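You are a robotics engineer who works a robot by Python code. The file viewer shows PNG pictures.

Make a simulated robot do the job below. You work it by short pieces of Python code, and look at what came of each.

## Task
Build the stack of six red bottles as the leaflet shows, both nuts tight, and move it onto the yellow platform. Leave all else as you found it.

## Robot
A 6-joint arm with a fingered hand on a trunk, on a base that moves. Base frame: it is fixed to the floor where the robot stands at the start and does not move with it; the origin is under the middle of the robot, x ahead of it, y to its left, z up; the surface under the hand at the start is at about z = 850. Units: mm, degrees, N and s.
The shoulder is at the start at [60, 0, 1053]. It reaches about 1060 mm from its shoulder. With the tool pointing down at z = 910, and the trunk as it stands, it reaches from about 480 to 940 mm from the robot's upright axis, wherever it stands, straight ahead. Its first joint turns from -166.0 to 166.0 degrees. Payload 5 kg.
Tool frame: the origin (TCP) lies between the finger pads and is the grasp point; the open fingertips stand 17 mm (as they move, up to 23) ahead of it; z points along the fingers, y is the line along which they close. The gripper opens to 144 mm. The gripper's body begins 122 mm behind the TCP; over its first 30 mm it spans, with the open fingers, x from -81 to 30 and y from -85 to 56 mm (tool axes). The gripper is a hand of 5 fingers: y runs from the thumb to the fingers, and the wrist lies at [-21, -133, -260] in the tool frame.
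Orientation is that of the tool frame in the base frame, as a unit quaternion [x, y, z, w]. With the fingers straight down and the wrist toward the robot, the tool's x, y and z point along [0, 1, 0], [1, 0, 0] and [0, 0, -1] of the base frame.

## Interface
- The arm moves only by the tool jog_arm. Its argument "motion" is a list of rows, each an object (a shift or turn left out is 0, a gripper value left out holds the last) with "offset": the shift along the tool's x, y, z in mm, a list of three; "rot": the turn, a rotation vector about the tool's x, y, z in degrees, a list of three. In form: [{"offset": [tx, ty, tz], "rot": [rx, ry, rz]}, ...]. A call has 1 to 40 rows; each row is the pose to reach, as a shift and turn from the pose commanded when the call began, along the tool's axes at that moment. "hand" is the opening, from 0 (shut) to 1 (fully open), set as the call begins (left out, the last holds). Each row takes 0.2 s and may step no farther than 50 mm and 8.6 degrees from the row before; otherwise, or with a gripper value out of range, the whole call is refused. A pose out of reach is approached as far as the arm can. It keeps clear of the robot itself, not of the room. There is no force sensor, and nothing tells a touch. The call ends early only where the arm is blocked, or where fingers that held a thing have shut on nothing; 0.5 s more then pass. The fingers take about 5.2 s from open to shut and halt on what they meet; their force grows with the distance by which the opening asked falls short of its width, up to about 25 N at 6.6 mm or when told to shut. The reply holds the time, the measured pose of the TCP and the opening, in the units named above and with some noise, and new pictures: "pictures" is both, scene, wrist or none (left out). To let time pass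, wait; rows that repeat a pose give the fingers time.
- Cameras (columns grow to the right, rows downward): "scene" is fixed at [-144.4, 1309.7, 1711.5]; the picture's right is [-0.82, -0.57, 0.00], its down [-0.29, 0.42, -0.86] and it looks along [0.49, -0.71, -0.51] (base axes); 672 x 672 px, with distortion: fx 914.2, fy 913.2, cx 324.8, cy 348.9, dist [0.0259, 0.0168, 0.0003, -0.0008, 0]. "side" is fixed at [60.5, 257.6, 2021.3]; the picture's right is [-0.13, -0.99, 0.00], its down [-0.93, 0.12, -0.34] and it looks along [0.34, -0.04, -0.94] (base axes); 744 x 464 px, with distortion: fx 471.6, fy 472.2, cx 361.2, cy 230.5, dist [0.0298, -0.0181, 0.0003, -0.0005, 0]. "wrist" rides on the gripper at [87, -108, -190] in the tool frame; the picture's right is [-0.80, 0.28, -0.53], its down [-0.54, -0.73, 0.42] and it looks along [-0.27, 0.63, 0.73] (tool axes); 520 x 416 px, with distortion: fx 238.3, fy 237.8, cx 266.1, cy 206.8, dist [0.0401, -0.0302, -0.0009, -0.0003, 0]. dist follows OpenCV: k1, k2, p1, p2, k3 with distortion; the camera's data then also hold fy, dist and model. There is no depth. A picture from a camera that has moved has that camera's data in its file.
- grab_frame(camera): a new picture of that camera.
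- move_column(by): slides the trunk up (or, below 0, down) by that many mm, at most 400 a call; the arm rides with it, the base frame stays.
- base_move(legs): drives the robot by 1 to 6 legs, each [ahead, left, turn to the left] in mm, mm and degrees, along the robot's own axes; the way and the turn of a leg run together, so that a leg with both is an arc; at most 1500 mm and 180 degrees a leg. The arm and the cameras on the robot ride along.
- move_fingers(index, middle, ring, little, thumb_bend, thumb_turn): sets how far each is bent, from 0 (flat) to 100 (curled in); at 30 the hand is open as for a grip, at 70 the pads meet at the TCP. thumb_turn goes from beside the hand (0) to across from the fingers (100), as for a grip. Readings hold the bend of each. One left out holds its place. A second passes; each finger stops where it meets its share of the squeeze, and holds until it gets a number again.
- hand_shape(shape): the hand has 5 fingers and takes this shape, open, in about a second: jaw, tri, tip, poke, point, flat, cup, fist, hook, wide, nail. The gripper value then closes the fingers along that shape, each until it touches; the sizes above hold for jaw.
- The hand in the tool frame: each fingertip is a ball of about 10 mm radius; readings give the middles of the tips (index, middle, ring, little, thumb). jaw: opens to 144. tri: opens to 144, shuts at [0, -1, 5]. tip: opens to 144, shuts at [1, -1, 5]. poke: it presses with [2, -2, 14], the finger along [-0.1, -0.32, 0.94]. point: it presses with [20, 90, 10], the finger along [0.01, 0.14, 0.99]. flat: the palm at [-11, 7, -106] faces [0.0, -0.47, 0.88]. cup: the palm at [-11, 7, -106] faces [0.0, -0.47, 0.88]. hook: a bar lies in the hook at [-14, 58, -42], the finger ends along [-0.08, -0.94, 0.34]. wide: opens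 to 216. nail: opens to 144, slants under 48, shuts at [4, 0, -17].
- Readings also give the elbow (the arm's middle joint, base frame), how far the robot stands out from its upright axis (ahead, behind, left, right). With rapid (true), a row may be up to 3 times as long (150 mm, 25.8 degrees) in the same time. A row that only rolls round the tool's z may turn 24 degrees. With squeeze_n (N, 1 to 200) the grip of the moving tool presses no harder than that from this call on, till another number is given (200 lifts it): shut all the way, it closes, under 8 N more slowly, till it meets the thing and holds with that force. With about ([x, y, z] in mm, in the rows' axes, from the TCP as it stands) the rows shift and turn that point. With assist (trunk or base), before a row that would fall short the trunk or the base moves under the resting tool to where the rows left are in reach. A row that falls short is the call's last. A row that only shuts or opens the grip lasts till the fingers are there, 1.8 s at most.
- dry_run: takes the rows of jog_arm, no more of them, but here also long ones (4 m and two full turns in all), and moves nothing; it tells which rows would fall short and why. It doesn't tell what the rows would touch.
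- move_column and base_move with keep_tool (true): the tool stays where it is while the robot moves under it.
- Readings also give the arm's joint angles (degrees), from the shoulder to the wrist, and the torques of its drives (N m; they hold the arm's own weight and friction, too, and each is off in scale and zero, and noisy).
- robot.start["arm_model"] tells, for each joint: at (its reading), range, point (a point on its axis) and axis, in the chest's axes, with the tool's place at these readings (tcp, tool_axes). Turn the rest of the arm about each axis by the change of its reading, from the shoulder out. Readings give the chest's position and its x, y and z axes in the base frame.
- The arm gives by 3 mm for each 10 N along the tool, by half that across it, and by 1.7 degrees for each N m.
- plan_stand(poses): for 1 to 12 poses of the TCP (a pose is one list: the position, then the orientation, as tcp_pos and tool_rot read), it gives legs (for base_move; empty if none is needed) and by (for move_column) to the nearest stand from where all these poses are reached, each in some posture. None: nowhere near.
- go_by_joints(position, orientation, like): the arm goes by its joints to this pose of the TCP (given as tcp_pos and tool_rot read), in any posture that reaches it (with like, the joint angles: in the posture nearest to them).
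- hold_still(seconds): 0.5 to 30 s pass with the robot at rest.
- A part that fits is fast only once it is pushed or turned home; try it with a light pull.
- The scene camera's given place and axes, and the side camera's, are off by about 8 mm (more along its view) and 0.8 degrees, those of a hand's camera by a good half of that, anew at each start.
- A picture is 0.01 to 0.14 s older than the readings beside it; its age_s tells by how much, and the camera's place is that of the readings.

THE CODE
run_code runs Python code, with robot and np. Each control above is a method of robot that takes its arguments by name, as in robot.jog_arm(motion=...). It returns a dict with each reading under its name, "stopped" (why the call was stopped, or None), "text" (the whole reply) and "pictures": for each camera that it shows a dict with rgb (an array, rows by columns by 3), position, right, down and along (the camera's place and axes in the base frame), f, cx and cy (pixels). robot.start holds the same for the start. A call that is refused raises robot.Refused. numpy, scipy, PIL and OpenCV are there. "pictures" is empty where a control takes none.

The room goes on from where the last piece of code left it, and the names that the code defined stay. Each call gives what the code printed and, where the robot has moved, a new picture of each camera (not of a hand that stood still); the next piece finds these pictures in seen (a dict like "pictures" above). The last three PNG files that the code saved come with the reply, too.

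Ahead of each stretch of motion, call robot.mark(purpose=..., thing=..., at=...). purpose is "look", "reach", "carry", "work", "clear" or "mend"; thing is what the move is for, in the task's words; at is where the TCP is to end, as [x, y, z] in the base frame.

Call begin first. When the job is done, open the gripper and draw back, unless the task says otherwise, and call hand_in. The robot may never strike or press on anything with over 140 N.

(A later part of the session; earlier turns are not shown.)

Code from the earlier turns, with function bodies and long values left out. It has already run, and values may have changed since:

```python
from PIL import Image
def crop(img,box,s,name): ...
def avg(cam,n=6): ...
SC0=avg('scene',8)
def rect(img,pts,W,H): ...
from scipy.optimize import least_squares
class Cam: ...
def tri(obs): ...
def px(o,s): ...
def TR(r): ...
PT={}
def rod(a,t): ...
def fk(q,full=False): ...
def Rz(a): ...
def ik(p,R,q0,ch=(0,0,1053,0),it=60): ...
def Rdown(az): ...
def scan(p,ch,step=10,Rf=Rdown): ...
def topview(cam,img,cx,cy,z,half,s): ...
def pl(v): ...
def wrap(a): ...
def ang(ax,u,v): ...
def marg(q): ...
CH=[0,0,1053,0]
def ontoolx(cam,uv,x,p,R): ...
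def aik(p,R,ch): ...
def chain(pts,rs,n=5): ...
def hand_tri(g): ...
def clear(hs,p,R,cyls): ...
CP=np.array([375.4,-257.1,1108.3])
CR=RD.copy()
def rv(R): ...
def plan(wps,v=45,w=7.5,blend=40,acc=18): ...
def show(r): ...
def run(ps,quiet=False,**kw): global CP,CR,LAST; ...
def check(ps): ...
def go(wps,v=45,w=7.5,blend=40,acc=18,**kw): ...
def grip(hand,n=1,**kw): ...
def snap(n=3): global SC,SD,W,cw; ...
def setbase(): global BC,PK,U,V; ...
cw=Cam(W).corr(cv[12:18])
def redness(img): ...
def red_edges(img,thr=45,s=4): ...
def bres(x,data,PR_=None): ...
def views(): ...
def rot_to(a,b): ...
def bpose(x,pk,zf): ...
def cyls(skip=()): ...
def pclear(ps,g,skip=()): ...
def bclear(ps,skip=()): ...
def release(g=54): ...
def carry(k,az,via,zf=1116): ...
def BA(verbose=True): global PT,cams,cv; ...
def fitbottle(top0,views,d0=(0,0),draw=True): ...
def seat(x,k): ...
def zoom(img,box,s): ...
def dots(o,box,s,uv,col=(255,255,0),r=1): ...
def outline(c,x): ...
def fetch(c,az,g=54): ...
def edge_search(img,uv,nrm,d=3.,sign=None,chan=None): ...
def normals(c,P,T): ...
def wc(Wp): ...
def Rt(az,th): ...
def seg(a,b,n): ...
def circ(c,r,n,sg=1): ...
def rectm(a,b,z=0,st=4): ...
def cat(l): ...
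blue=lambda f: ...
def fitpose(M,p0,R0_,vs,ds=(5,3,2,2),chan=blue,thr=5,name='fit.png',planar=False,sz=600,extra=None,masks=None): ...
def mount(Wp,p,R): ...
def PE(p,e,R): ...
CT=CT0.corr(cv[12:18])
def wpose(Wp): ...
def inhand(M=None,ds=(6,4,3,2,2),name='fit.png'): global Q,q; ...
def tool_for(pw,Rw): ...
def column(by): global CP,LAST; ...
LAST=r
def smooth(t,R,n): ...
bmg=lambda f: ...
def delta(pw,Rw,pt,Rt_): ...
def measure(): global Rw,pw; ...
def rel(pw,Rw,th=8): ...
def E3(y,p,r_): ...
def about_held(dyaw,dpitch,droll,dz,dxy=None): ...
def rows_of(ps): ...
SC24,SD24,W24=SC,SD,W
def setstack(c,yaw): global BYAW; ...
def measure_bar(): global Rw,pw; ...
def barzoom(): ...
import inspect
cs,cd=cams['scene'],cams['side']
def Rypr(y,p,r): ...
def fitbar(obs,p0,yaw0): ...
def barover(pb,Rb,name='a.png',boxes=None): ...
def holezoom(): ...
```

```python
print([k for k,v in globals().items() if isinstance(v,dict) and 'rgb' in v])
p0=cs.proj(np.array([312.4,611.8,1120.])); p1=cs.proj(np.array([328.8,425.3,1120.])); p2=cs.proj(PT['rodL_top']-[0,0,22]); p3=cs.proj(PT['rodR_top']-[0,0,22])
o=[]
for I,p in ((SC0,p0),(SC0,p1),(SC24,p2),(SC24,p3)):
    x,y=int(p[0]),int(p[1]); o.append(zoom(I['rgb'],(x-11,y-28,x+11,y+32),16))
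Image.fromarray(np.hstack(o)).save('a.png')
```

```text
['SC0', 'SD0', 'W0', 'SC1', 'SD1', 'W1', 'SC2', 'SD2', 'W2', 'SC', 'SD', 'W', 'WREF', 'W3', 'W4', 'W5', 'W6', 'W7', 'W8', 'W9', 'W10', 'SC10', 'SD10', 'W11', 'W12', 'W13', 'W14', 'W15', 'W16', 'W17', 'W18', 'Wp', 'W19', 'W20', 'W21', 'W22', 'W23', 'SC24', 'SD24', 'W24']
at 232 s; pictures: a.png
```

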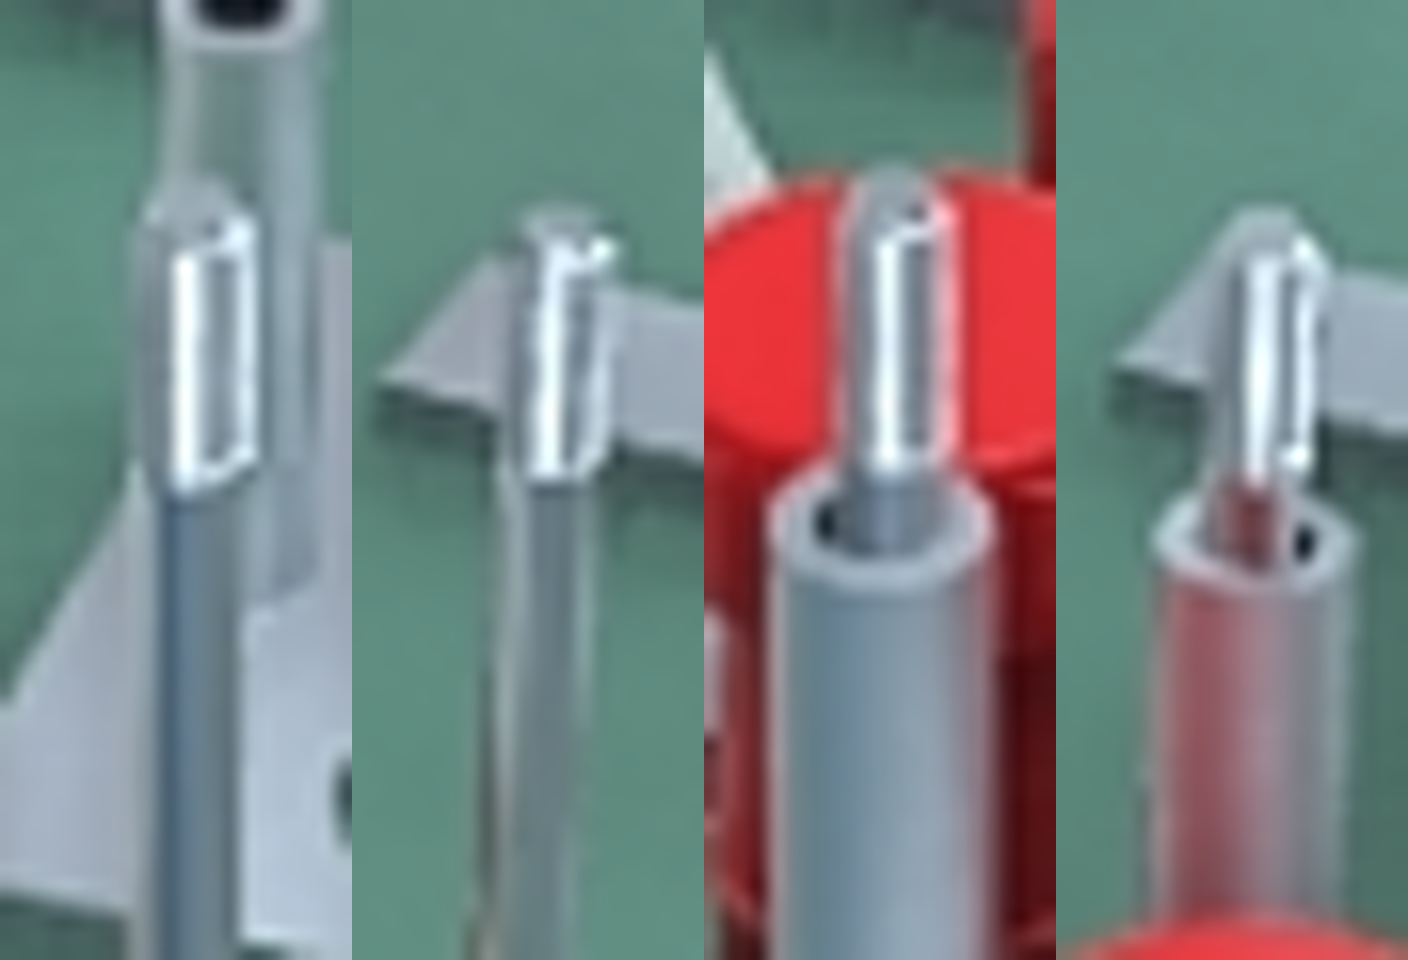

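```python
r=run(smooth(np.array([330.25,523.5,1146.5]),CR,3))
print(LAST['joint torques'])
if r['tcp_pos'][2]-CP[2]<2.0:
    r=run(smooth(np.array([330.25,523.5,1141.7]),CR,3)); print(LAST['joint torques'])
snap(6); holezoom()
```

```text
t 233.3 tcp [ 330.5  523.8 1146. ] err [ 0.25  0.3  -0.5 ] [-0.16  0.   -0.03] gap 25.0 stopped None
[-0.13, -13.74, 0.94, -16.09, -1.95, -1.02, 0.11]
t 234.3 tcp [ 332.   523.1 1144.2] err [ 1.75 -0.4   2.5 ] [-0.08 -0.08  0.05] gap 25.4 stopped None
[-0.2, -11.53, 0.6, -13.7, -1.32, -0.22, -0.04]
at 234 s; pictures: scene, wrist, side, a.png
```

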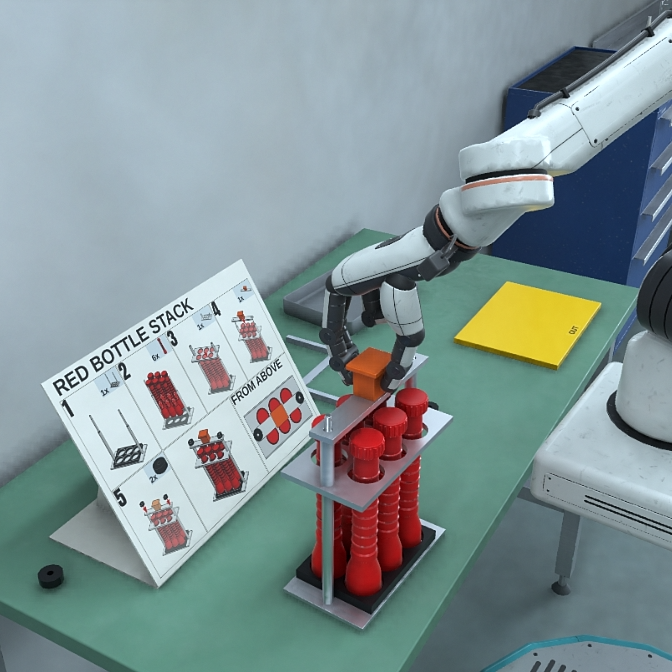

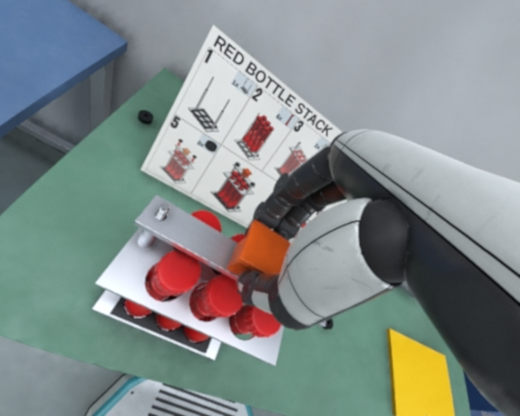

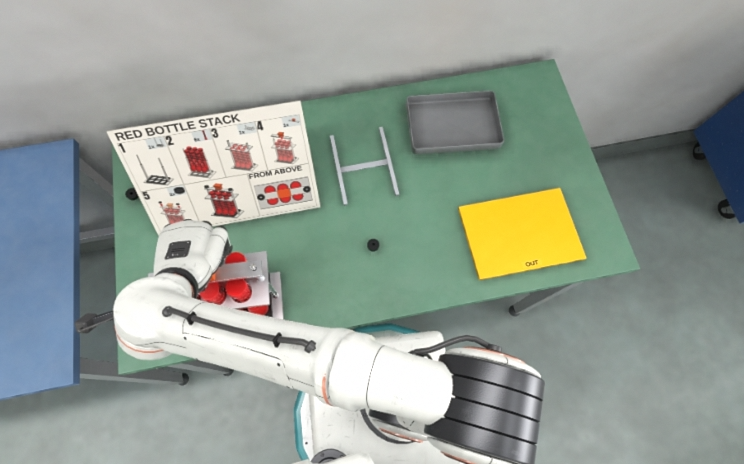

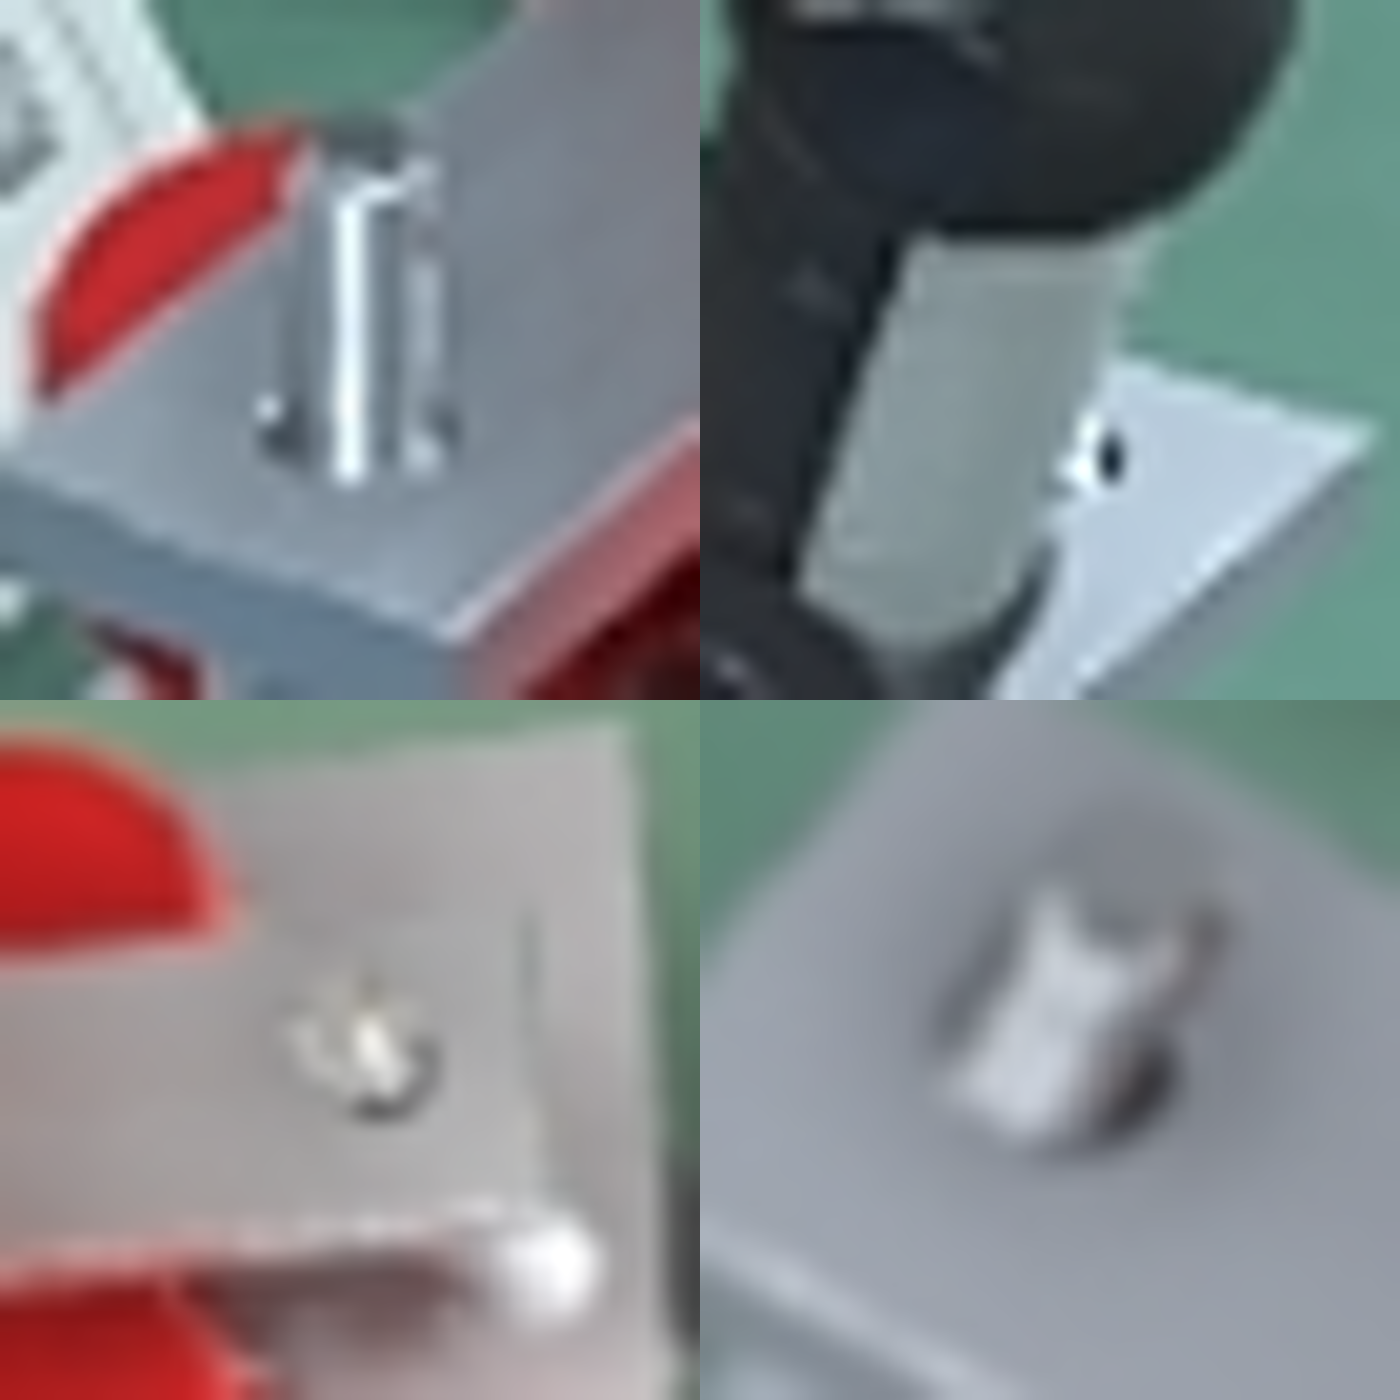

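```python
def zof(c,uv,xy):
    return least_squares(lambda z:c.proj(np.r_[xy,z])[1]-uv[1],[1120.]).x[0]
xL=PT['rodL_top'][:2]; xR=PT['rodR_top'][:2]
f=px((int(p2[0])-11,int(p2[1])-28),16)
print('L: top',zof(cs,f(190,203),xL),'sleeve',zof(cs,f(180,528),xL))
f=px((int(p3[0])-11,int(p3[1])-28),16)
print('R: top',zof(cs,f(205,230),xR),'sleeve',zof(cs,f(200,540),xR))
B0=np.array([329.15,522.95,0]); R0_=Rz(90.4)
print('corner L',zof(cs,px((310,408),20)(452,638),(B0+R0_@[108,16,0])[:2]),'corner R',zof(cs,px((395,335),20)(680,432),(B0+R0_@[-108,16,0])[:2]),'hole',zof(cs,px((310,408),20)(355,432),xL))
Image.fromarray(np.hstack([zoom(SC['rgb'],(305,408,350,463),16),zoom(SC['rgb'],(390,335,435,390),16)])).save('a.png')
```

```text
L: top 1141.2750280014704 sleeve 1113.830066975549
R: top 1141.4942327623432 sleeve 1113.201776680194
corner L 1123.4125853237294 corner R 1122.0775896027133 hole 1122.5661361895545
at 234 s; pictures: a.png
```

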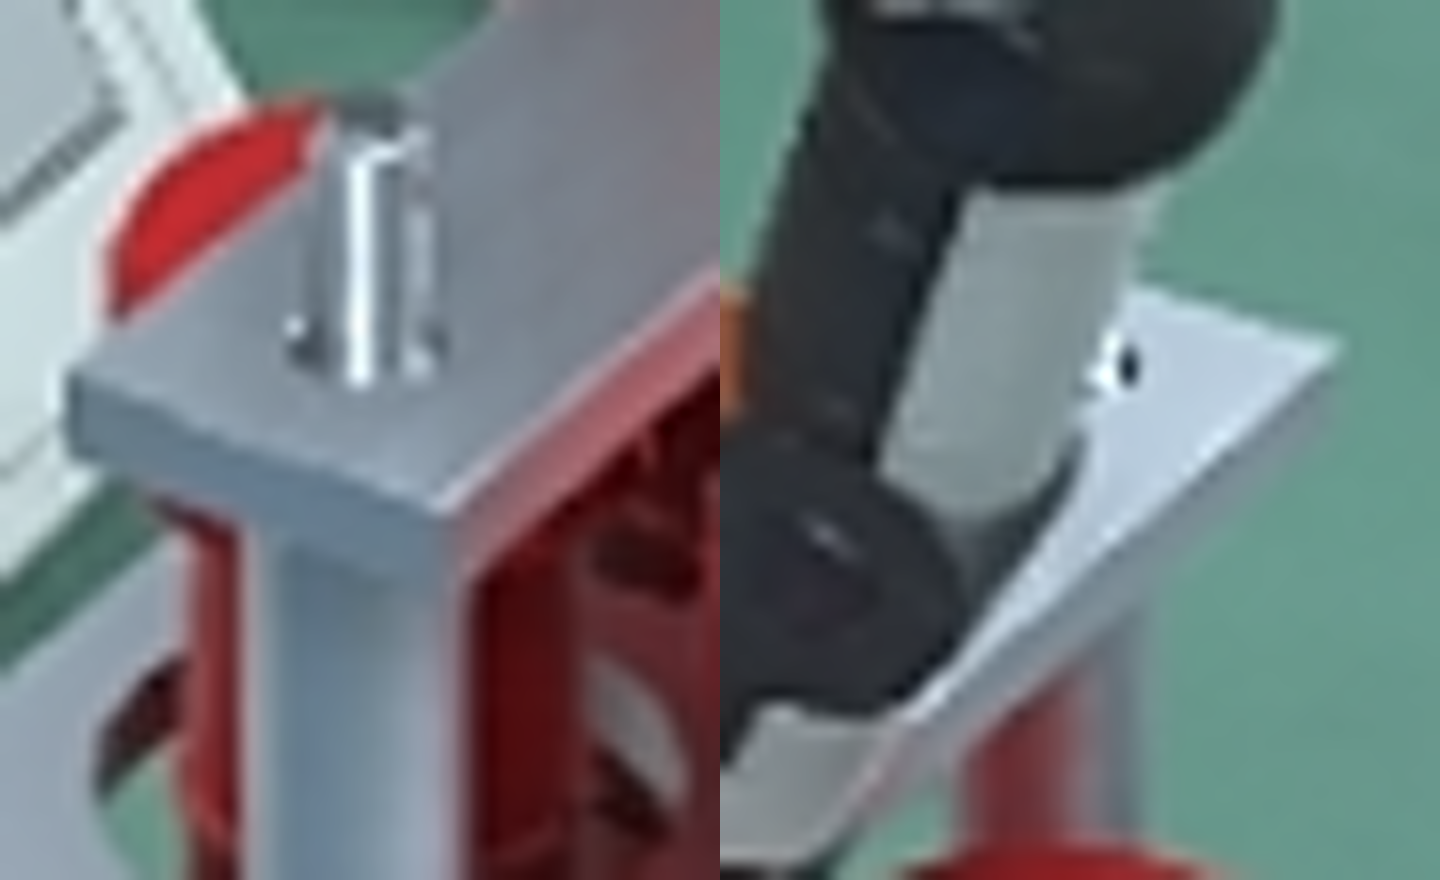

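```python
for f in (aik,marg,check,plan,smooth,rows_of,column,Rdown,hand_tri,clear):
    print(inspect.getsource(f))
for name,p in (('R',[329.8,429,1148]),('L',[328.5,616.9,1148])):
  for h in (1168,1080):
    print(name,h)
    for az in range(180,-181,-30):
        q_=aik(np.array(p,float),Rdown(az),[0,171,h,0])[0]
        print('  ',az,q_,None if q_ is None else round(marg(q_),1))
```

```text
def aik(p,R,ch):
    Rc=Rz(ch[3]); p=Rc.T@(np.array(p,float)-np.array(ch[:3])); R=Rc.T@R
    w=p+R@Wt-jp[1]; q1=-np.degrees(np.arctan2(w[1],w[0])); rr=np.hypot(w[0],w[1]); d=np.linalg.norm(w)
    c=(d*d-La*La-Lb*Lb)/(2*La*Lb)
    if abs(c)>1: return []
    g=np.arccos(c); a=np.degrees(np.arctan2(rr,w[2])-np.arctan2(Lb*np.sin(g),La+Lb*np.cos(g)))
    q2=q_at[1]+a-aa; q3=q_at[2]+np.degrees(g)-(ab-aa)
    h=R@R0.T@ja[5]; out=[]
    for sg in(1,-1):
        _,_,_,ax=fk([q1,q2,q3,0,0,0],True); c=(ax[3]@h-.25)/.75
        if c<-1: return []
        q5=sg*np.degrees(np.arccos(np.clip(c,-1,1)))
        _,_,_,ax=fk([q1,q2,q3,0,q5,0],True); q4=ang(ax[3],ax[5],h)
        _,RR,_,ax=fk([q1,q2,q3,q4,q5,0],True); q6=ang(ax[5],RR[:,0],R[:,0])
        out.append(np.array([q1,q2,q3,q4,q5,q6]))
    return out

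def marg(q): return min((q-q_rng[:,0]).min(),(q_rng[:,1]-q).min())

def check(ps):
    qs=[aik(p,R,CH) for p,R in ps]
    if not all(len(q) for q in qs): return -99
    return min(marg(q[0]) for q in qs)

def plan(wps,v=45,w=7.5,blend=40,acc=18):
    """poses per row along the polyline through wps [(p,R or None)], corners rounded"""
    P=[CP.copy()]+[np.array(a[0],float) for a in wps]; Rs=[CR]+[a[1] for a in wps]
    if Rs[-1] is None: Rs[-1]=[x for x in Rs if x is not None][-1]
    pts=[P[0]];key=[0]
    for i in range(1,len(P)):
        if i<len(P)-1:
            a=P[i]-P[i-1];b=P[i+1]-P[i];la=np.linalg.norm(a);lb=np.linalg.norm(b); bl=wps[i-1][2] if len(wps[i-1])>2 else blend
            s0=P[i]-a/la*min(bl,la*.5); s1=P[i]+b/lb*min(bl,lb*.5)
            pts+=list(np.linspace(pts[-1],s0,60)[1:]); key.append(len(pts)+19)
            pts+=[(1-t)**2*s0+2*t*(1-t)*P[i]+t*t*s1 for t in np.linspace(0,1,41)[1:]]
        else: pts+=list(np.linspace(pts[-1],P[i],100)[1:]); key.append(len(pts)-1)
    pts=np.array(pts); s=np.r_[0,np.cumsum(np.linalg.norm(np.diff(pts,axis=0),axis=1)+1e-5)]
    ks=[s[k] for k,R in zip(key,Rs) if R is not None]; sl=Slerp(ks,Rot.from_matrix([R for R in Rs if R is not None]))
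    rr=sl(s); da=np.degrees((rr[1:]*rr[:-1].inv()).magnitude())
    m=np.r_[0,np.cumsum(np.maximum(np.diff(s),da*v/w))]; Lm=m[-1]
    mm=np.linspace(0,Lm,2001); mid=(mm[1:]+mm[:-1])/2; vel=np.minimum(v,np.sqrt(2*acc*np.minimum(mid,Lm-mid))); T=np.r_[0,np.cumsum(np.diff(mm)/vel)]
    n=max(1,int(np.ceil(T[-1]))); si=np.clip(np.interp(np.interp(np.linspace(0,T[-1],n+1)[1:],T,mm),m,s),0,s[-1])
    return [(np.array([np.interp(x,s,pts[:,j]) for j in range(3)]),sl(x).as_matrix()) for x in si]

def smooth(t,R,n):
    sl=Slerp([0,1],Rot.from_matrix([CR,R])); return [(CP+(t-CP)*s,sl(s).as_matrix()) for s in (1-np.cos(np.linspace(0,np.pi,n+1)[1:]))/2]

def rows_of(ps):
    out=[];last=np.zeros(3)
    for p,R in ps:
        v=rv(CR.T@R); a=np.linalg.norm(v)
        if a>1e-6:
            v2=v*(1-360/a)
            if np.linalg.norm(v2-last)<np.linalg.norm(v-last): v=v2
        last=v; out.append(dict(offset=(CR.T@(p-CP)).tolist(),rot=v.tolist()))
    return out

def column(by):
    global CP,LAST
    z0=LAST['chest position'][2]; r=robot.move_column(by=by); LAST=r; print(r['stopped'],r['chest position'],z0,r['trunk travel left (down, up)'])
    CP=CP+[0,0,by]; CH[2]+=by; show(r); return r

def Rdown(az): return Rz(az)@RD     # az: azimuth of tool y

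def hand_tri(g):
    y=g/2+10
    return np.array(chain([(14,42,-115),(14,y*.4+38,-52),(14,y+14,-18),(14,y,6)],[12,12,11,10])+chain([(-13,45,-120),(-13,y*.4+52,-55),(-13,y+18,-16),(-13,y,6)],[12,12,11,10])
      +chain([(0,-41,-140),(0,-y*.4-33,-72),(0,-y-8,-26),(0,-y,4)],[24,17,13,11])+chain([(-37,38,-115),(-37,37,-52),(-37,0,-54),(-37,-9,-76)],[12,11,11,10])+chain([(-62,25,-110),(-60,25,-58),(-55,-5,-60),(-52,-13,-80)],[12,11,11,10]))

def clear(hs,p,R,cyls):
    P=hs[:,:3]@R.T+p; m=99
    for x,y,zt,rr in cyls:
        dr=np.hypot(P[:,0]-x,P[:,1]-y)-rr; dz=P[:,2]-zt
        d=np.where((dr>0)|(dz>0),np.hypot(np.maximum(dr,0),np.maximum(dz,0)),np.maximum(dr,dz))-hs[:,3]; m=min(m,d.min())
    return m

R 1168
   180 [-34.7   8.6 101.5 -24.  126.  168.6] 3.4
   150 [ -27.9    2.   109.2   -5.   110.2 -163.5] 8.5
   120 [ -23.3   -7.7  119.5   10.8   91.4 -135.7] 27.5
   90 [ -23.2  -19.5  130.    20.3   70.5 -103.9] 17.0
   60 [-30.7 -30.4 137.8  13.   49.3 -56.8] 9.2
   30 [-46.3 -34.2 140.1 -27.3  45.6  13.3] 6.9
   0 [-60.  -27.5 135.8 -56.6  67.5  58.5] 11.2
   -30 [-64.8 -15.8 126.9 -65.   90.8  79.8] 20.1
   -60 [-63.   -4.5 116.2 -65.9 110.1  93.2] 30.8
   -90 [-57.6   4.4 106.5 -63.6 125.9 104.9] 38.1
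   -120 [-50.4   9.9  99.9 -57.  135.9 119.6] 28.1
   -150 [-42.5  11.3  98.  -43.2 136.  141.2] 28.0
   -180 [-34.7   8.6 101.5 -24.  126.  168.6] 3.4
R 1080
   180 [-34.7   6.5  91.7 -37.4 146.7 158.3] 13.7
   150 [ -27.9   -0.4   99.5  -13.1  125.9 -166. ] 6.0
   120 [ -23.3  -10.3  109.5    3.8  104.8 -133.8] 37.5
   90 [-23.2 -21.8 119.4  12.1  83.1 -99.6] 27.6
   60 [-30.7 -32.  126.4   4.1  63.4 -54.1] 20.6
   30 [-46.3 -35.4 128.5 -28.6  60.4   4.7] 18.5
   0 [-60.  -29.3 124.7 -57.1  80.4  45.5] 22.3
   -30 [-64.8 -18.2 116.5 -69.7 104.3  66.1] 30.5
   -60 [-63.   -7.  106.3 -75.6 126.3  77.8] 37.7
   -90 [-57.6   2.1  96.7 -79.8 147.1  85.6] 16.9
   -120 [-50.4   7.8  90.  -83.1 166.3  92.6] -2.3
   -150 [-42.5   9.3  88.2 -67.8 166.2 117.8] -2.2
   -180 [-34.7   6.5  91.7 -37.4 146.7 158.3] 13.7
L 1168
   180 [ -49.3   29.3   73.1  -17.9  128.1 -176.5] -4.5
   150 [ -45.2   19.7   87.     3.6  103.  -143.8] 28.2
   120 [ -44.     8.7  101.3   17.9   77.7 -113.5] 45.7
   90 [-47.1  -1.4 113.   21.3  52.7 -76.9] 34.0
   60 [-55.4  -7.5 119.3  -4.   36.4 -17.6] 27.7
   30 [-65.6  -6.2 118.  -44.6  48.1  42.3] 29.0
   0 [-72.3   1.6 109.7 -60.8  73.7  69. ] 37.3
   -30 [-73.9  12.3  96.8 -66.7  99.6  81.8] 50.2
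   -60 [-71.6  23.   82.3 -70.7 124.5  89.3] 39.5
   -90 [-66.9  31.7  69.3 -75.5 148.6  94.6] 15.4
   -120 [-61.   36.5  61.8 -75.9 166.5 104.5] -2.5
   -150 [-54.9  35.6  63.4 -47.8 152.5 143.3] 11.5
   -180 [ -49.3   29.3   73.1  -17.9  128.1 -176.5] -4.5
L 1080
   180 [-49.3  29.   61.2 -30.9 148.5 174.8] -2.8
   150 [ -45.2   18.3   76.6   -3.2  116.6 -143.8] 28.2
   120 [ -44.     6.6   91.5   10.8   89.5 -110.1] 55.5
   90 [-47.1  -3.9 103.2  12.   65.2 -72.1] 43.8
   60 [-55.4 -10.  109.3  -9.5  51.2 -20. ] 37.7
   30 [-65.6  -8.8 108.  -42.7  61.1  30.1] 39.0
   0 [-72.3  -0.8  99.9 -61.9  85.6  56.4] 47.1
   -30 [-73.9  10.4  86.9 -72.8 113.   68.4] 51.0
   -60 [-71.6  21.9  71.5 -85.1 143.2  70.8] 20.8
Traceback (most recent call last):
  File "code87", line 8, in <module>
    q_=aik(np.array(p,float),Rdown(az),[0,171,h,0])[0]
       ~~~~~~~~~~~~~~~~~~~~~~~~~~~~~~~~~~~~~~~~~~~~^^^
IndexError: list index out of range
at 234 s; pictures: none, as the robot has not moved
```

```python
def mg(p,az,ch=None):
    q_=aik(np.array(p,float),Rdown(az),ch or CH)
    return round(marg(q_[0]),0) if len(q_) else None
azs=[-120,-90,-60,-30,0,30,45,60,75,90,105,120,150]
print(azs)
for z in (868,920,980,1050,1120,1190): print(z,[mg([429.5,174.4,z],a) for a in azs])
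for p in ([480,300,1100],[480,300,1190],[450,400,1190],[400,400,1190],[330,429,1175]): print(p,[mg(p,a) for a in azs])
print(aik(np.array([429.5,174.4,868.]),Rdown(75),CH)[0])
# nut 1 again from the fixed cameras
o=[]
t=np.linspace(0,2*np.pi,24,endpoint=False)
for c,I in((cs,SC0),(cd,SD)):
  for k in('nut1','nut2'):
    u=c.proj(PT[k]); b=np.array([int(u[0])-20,int(u[1])-18,int(u[0])+20,int(u[1])+22]); im=zoom(I['rgb'],b,17).copy()
    for dz in(0,-12): dots(im,b,17,c.proj(np.array([PT[k]+[15*np.cos(a),15*np.sin(a),dz] for a in t])))
    o.append(im)
Image.fromarray(np.vstack([np.hstack(o[:2]),np.hstack(o[2:])])).save('a.png')
```

```text
[-120, -90, -60, -30, 0, 30, 45, 60, 75, 90, 105, 120, 150]
868 [np.float64(25.0), np.float64(13.0), np.float64(2.0), np.float64(-7.0), np.float64(-9.0), np.float64(-3.0), np.float64(2.0), np.float64(8.0), np.float64(14.0), np.float64(10.0), np.float64(4.0), np.float64(-2.0), np.float64(1.0)]
920 [np.float64(24.0), np.float64(13.0), np.float64(1.0), np.float64(-8.0), np.float64(-10.0), np.float64(-3.0), np.float64(2.0), np.float64(8.0), np.float64(14.0), np.float64(14.0), np.float64(7.0), np.float64(-1.0), np.float64(2.0)]
980 [np.float64(25.0), np.float64(14.0), np.float64(3.0), np.float64(-6.0), np.float64(-8.0), np.float64(-2.0), np.float64(3.0), np.float64(9.0), np.float64(15.0), np.float64(18.0), np.float64(9.0), np.float64(-1.0), np.float64(4.0)]
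1050 [np.float64(28.0), np.float64(18.0), np.float64(6.0), np.float64(-2.0), np.float64(-3.0), np.float64(2.0), np.float64(7.0), np.float64(13.0), np.float64(18.0), np.float64(21.0), np.float64(10.0), np.float64(-1.0), np.float64(8.0)]
1120 [np.float64(33.0), np.float64(23.0), np.float64(12.0), np.float64(5.0), np.float64(3.0), np.float64(9.0), np.float64(13.0), np.float64(18.0), np.float64(24.0), np.float64(23.0), np.float64(10.0), np.float64(-3.0), np.float64(13.0)]
1190 [np.float64(36.0), np.float64(30.0), np.float64(20.0), np.float64(13.0), np.float64(12.0), np.float64(17.0), np.float64(21.0), np.float64(26.0), np.float64(31.0), np.float64(24.0), np.float64(9.0), np.float64(-6.0), np.float64(21.0)]
[480, 300, 1100] [np.float64(43.0), np.float64(39.0), np.float64(27.0), np.float64(16.0), np.float64(11.0), np.float64(13.0), np.float64(16.0), np.float64(21.0), np.float64(26.0), np.float64(32.0), np.float64(27.0), np.float64(14.0), np.float64(-3.0)]
[480, 300, 1190] [np.float64(24.0), np.float64(45.0), np.float64(35.0), np.float64(25.0), np.float64(20.0), np.float64(22.0), np.float64(25.0), np.float64(30.0), np.float64(35.0), np.float64(41.0), np.float64(29.0), np.float64(13.0), np.float64(4.0)]
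[450, 400, 1190] [np.float64(14.0), np.float64(35.0), np.float64(43.0), np.float64(31.0), np.float64(24.0), np.float64(22.0), np.float64(24.0), np.float64(27.0), np.float64(32.0), np.float64(38.0), np.float64(43.0), np.float64(28.0), np.float64(-5.0)]
[400, 400, 1190] [np.float64(17.0), np.float64(34.0), np.float64(37.0), np.float64(26.0), np.float64(19.0), np.float64(17.0), np.float64(18.0), np.float64(21.0), np.float64(25.0), np.float64(30.0), np.float64(35.0), np.float64(29.0), np.float64(-1.0)]
[330, 429, 1175] [np.float64(21.0), np.float64(32.0), np.float64(34.0), np.float64(23.0), np.float64(14.0), np.float64(10.0), np.float64(11.0), np.float64(12.0), np.float64(16.0), np.float64(20.0), np.float64(25.0), np.float64(30.0), np.float64(8.0)]
[  20.2   21.8  132.8   42.7   53.3 -157.5]
at 234 s; pictures: a.png
```

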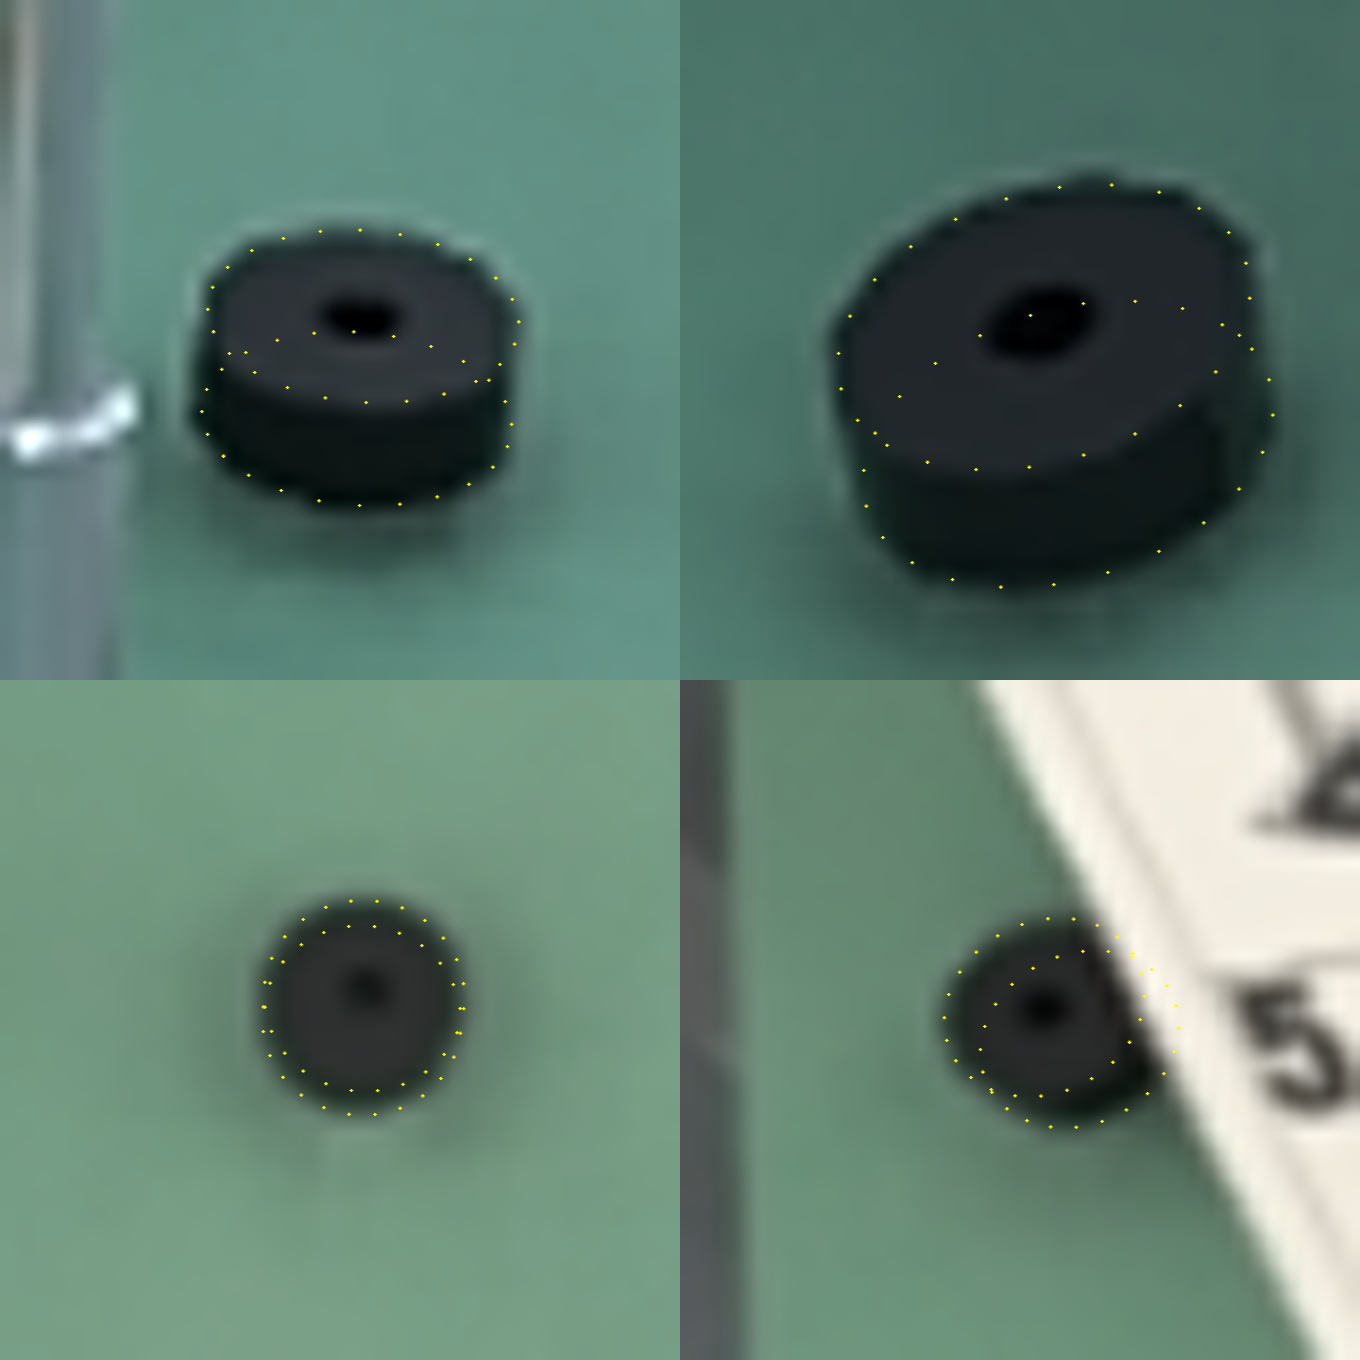

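```python
robot.mark(purpose='clear',thing='bar with the handle',at=[330.5,523.5,1205])
run([(np.array([330.6,523.4,1144.0]),CR)]*2,hand=56/144)
if LAST['finger_gap']<52: grip(56/144)
robot.mark(purpose='reach',thing='first nut',at=[429.5,174.4,868])
n1=PT['nut1'].copy()
wps=[([330.6,523.4,1190],CR,5),([335,520,1225],None,30),([440,300,1215],None,80),([n1[0],n1[1],1060],Rdown(78),80),([n1[0],n1[1],905],Rdown(78))]
ps=plan(wps); print(len(ps),check(ps))
cyl=[(329.8,429,1142,5),(329,523,1165,33),(329.8,429,1122,22)]
print([round(clear(hand_tri(56),p,R,[cyl[0],cyl[2]])) for p,R in ps])
print(np.array([p for p,R in ps]))
```

```text
t 235.1 tcp [ 330.9  522.  1143.5] err [ 0.3 -1.4 -0.5] [-0.16  0.   -0.11] gap 30.5 stopped None
t 236.0 tcp [ 331.1  522.1 1143.6] err [ 0.5 -1.3 -0.4] [-0.16  0.   -0.11] gap 56.4 stopped None
18 15.015903029298897
[63, 75, 99, 77, 65, 74, 99, 99, 99, 99, 99, 99, 99, 99, 99, 99, 99, 99]
[[ 330.6  523.4 1153.3]
 [ 330.6  523.4 1179. ]
 [ 335.5  517.7 1217.2]
 [ 353.4  481.5 1223.2]
 [ 371.4  443.7 1221.5]
 [ 389.4  406.  1219.8]
 [ 407.4  368.2 1218.1]
 [ 423.   330.2 1210.8]
 [ 432.9  293.7 1193.3]
 [ 436.2  261.8 1166.6]
 [ 434.6  234.9 1134.6]
 [ 432.4  209.6 1101.3]
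 [ 430.8  190.2 1064.4]
 [ 429.8  178.1 1023.4]
 [ 429.5  174.4  980.6]
 [ 429.5  174.4  940. ]
 [ 429.5  174.4  914.3]
 [ 429.5  174.4  905. ]]
at 236 s; pictures: scene, wrist, side
```

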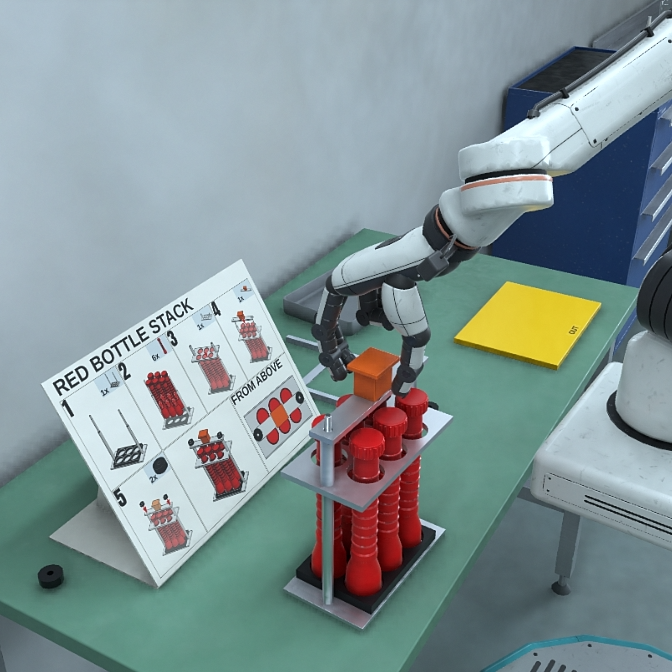

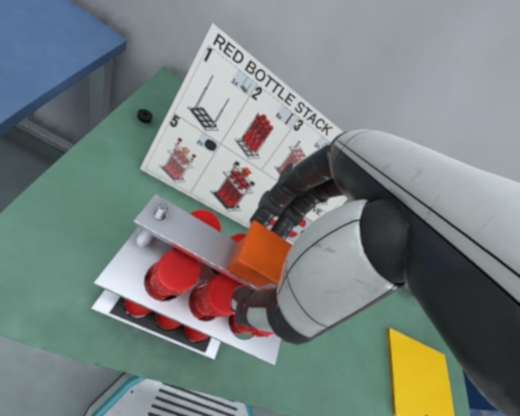

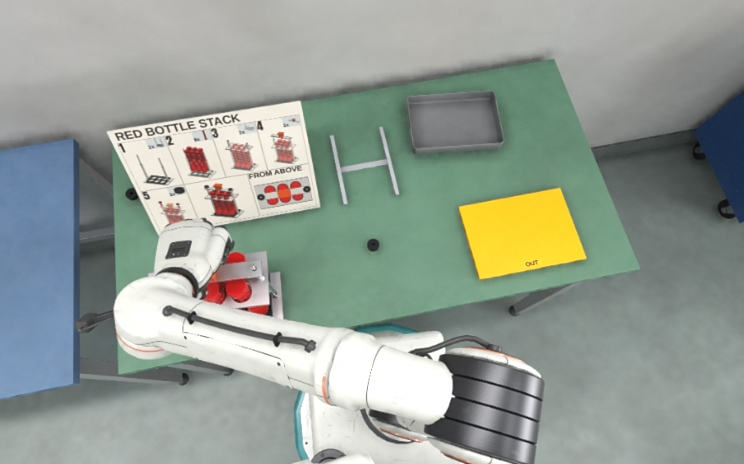

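```python
wps=[([330.6,523.4,1190],CR,5),([331,522,1230],None,30),([440,300,1215],None,80),([n1[0],n1[1],1060],Rdown(78),80),([n1[0],n1[1],898],Rdown(78))]
go(wps,acc=14)
snap(6); SC25,SD25,W25=SC,SD,W
def nutover(c,I,p,half=22,s=15,R=np.eye(3)):
    u=c.proj(p); b=np.array([int(u[0])-half,int(u[1])-half,int(u[0])+half,int(u[1])+half]); im=zoom(I['rgb'],b,s)
    im=(255*(im/255.)**0.6).astype(np.uint8)
    t=np.linspace(0,2*np.pi,24,endpoint=False)
    for r_,dz in((15.3,0),(15.3,-12),(4.2,0)): dots(im,b,s,c.proj(np.array([p+R@[r_*np.cos(a),r_*np.sin(a),dz] for a in t])))
    print(b[:2],s); return im
Image.fromarray(nutover(cw,W,n1,30,15)).save('a.png')
```

```text
t 241.1 tcp [428.5 173.8 897.6] err [-1.   -0.61 -0.4 ] [-0.11  0.01 -0.17] gap 56.4 stopped None
[214 235] 15
at 241 s; pictures: scene, wrist, side, a.png
```

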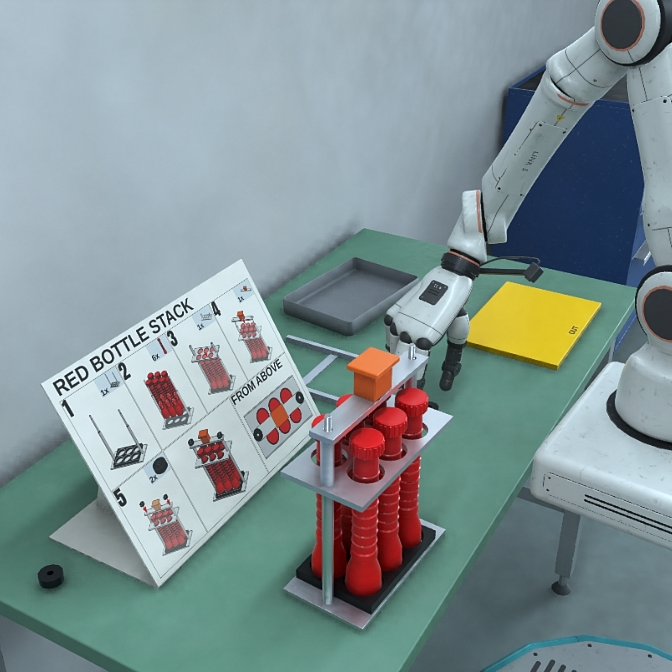

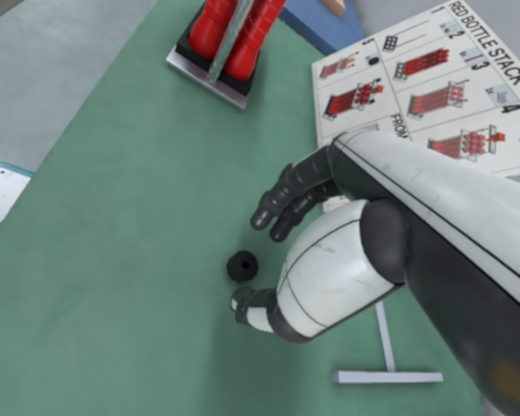

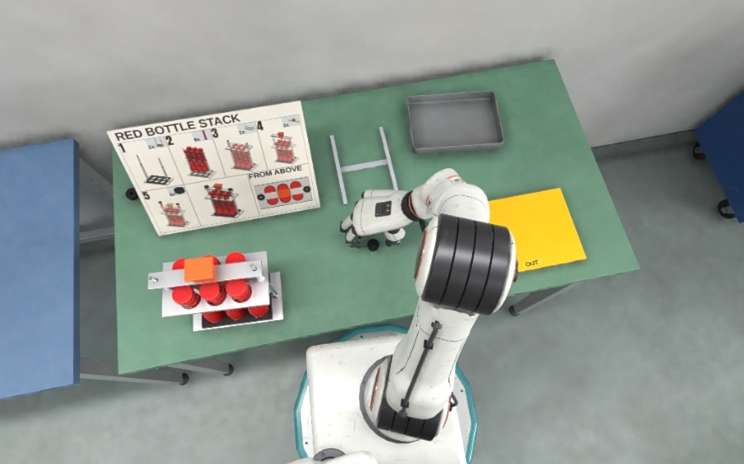

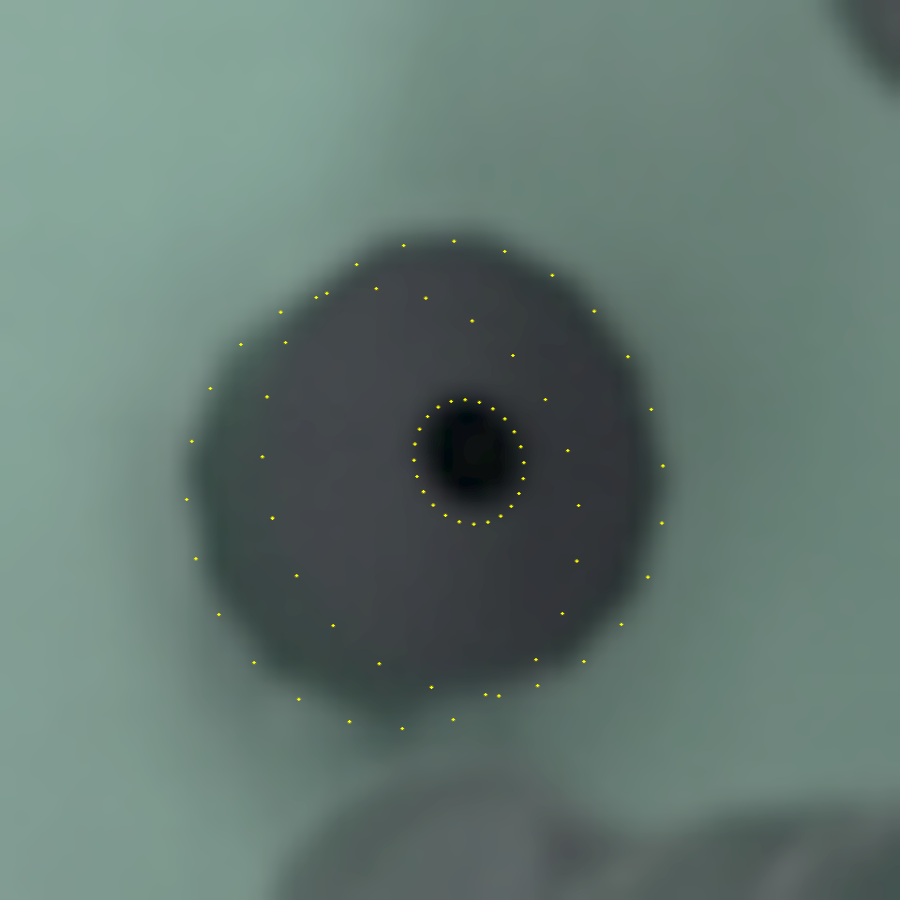

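```python
n1m=cw.atz(px((214,235),15)(471,449),868.7); print(n1m)
tgt=np.r_[n1m[:2],868.0]-0.7*CR[:,1]+[0.5,0.3,0]
run(smooth(tgt,CR,5),hand=42/144)
print(LAST['fingertips'],LAST['joint torques'])
grip(0,squeeze_n=12)
print(LAST['fingertips'],LAST['joint torques'])
snap(4)
Image.fromarray(nutover(cw,W,n1m,40,12)).save('a.png')
```

```text
[429.5 175.2 868.7]
t 242.6 tcp [429.2 175.  867.4] err [-0.64  0.14 -0.6 ] [-0.11  0.01 -0.17] gap 39.6 stopped None
[[12.9, 31.1, 5.9], [-13.3, 31.4, 6.1], [-35.3, -10.4, -78.8], [-52.0, -11.9, -87.6], [0.4, -32.2, 4.6]] [0.17, -19.68, 0.84, -7.49, 1.05, 1.89, -0.11]
t 244.1 tcp [429.2 174.8 867.4] err [-0.64 -0.06 -0.6 ] [-0.11  0.01 -0.17] gap 21.9 stopped None
[[12.7, 20.6, 6.1], [-11.1, 21.3, 5.9], [-35.0, -10.0, -86.6], [-51.1, -8.8, -94.9], [-0.1, -23.2, 4.1]] [0.83, -19.33, 0.56, -7.88, 1.01, 2.03, 0.0]
[218 219] 12
at 244 s; pictures: scene, wrist, side, a.png
```

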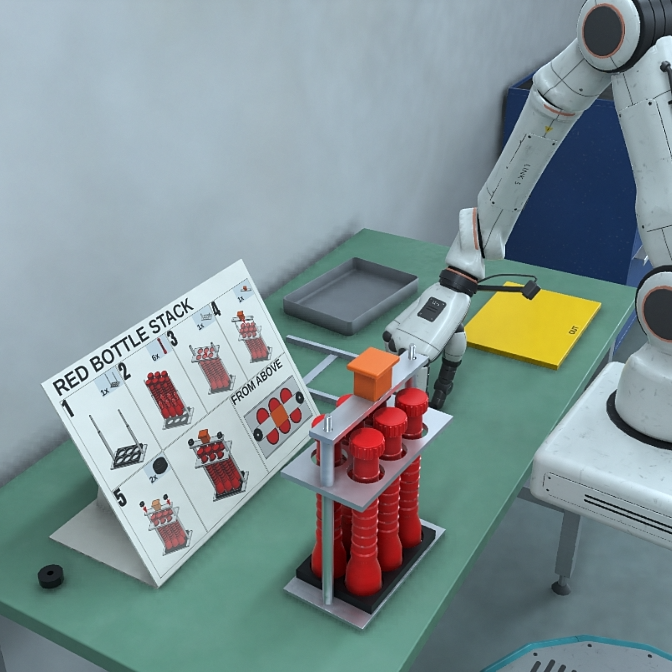

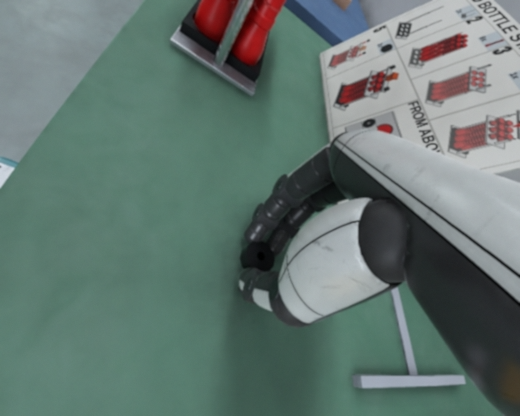

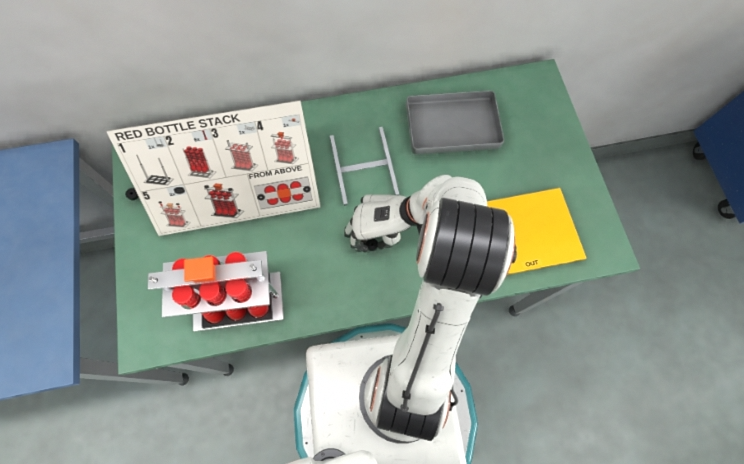

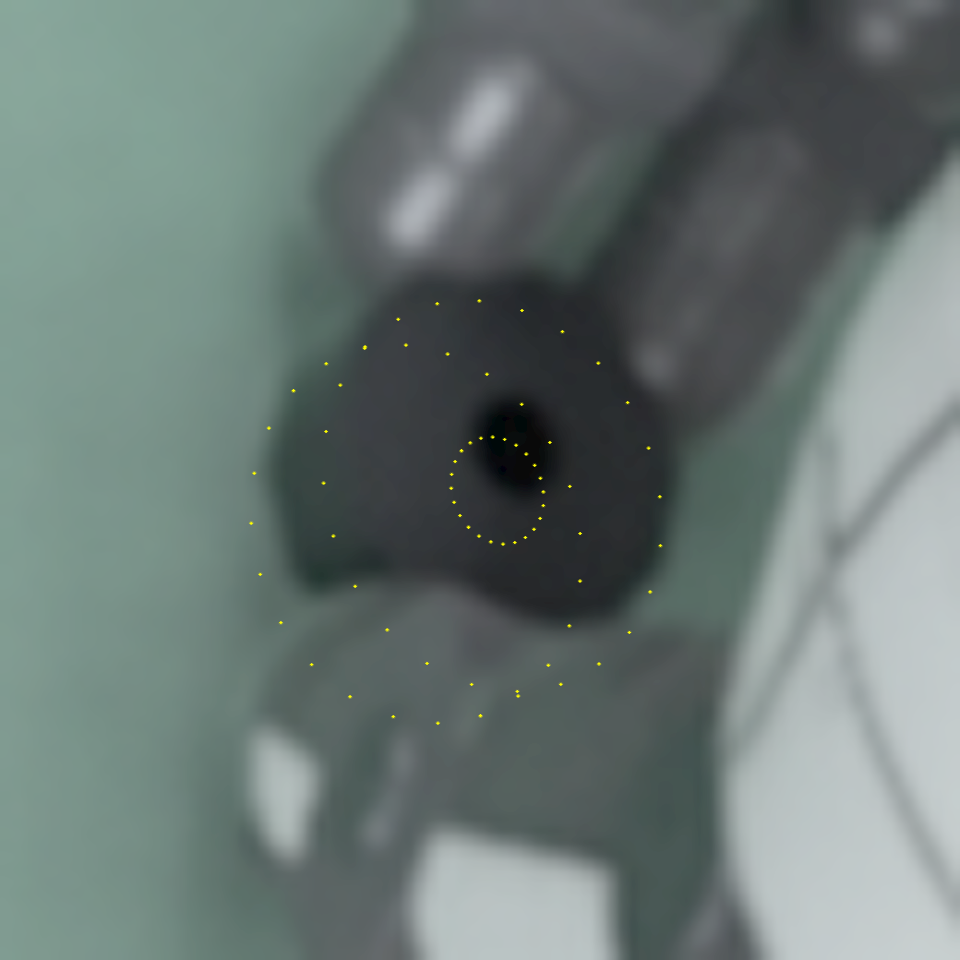

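```python
uv=px((218,219),12)(514,447); print(uv,CT.atz(uv,-1.3), CT.atz(cw.proj(n1m),-1.3))
W26=W
robot.mark(purpose='carry',thing='first nut',at=[329.8,429,1158])
run([(CP+[0,0,z],CR) for z in (4,12,22,34,44,50)])
snap(5); W27=W
p_,R_=wpose(W)
qn=CT.atz(uv,-1.3)
FL=np.diag([1.,-1,-1])
Image.fromarray(np.hstack([nutover(CT,W26,qn,30,12,FL),nutover(CT,W,qn,30,12,FL)])).save('a.png')
pn=TR(LAST)[0]+TR(LAST)[1]@qn
Image.fromarray(np.hstack([nutover(cs,SC,pn,22,15),nutover(cd,SD,pn,22,15)])).save('b.png')
print(LAST['fingertips'])
```

```text
[260.4 255.8] [-0.   1.2 -1.3] [ 0.1 -2.7 -1.3]
t 245.8 tcp [429.3 174.6 918.8] err [-0.54 -0.26  0.8 ] [-0.11  0.01 -0.17] gap 22.1 stopped None
[230 225] 12
[230 225] 12
[408 358] 15
[351 215] 15
[[12.1, 20.4, 4.5], [-11.8, 21.1, 6.0], [-35.2, -7.1, -92.1], [-52.7, -8.1, -100.1], [-0.1, -23.2, 4.1]]
at 246 s; pictures: scene, wrist, side, a.png, b.png
```

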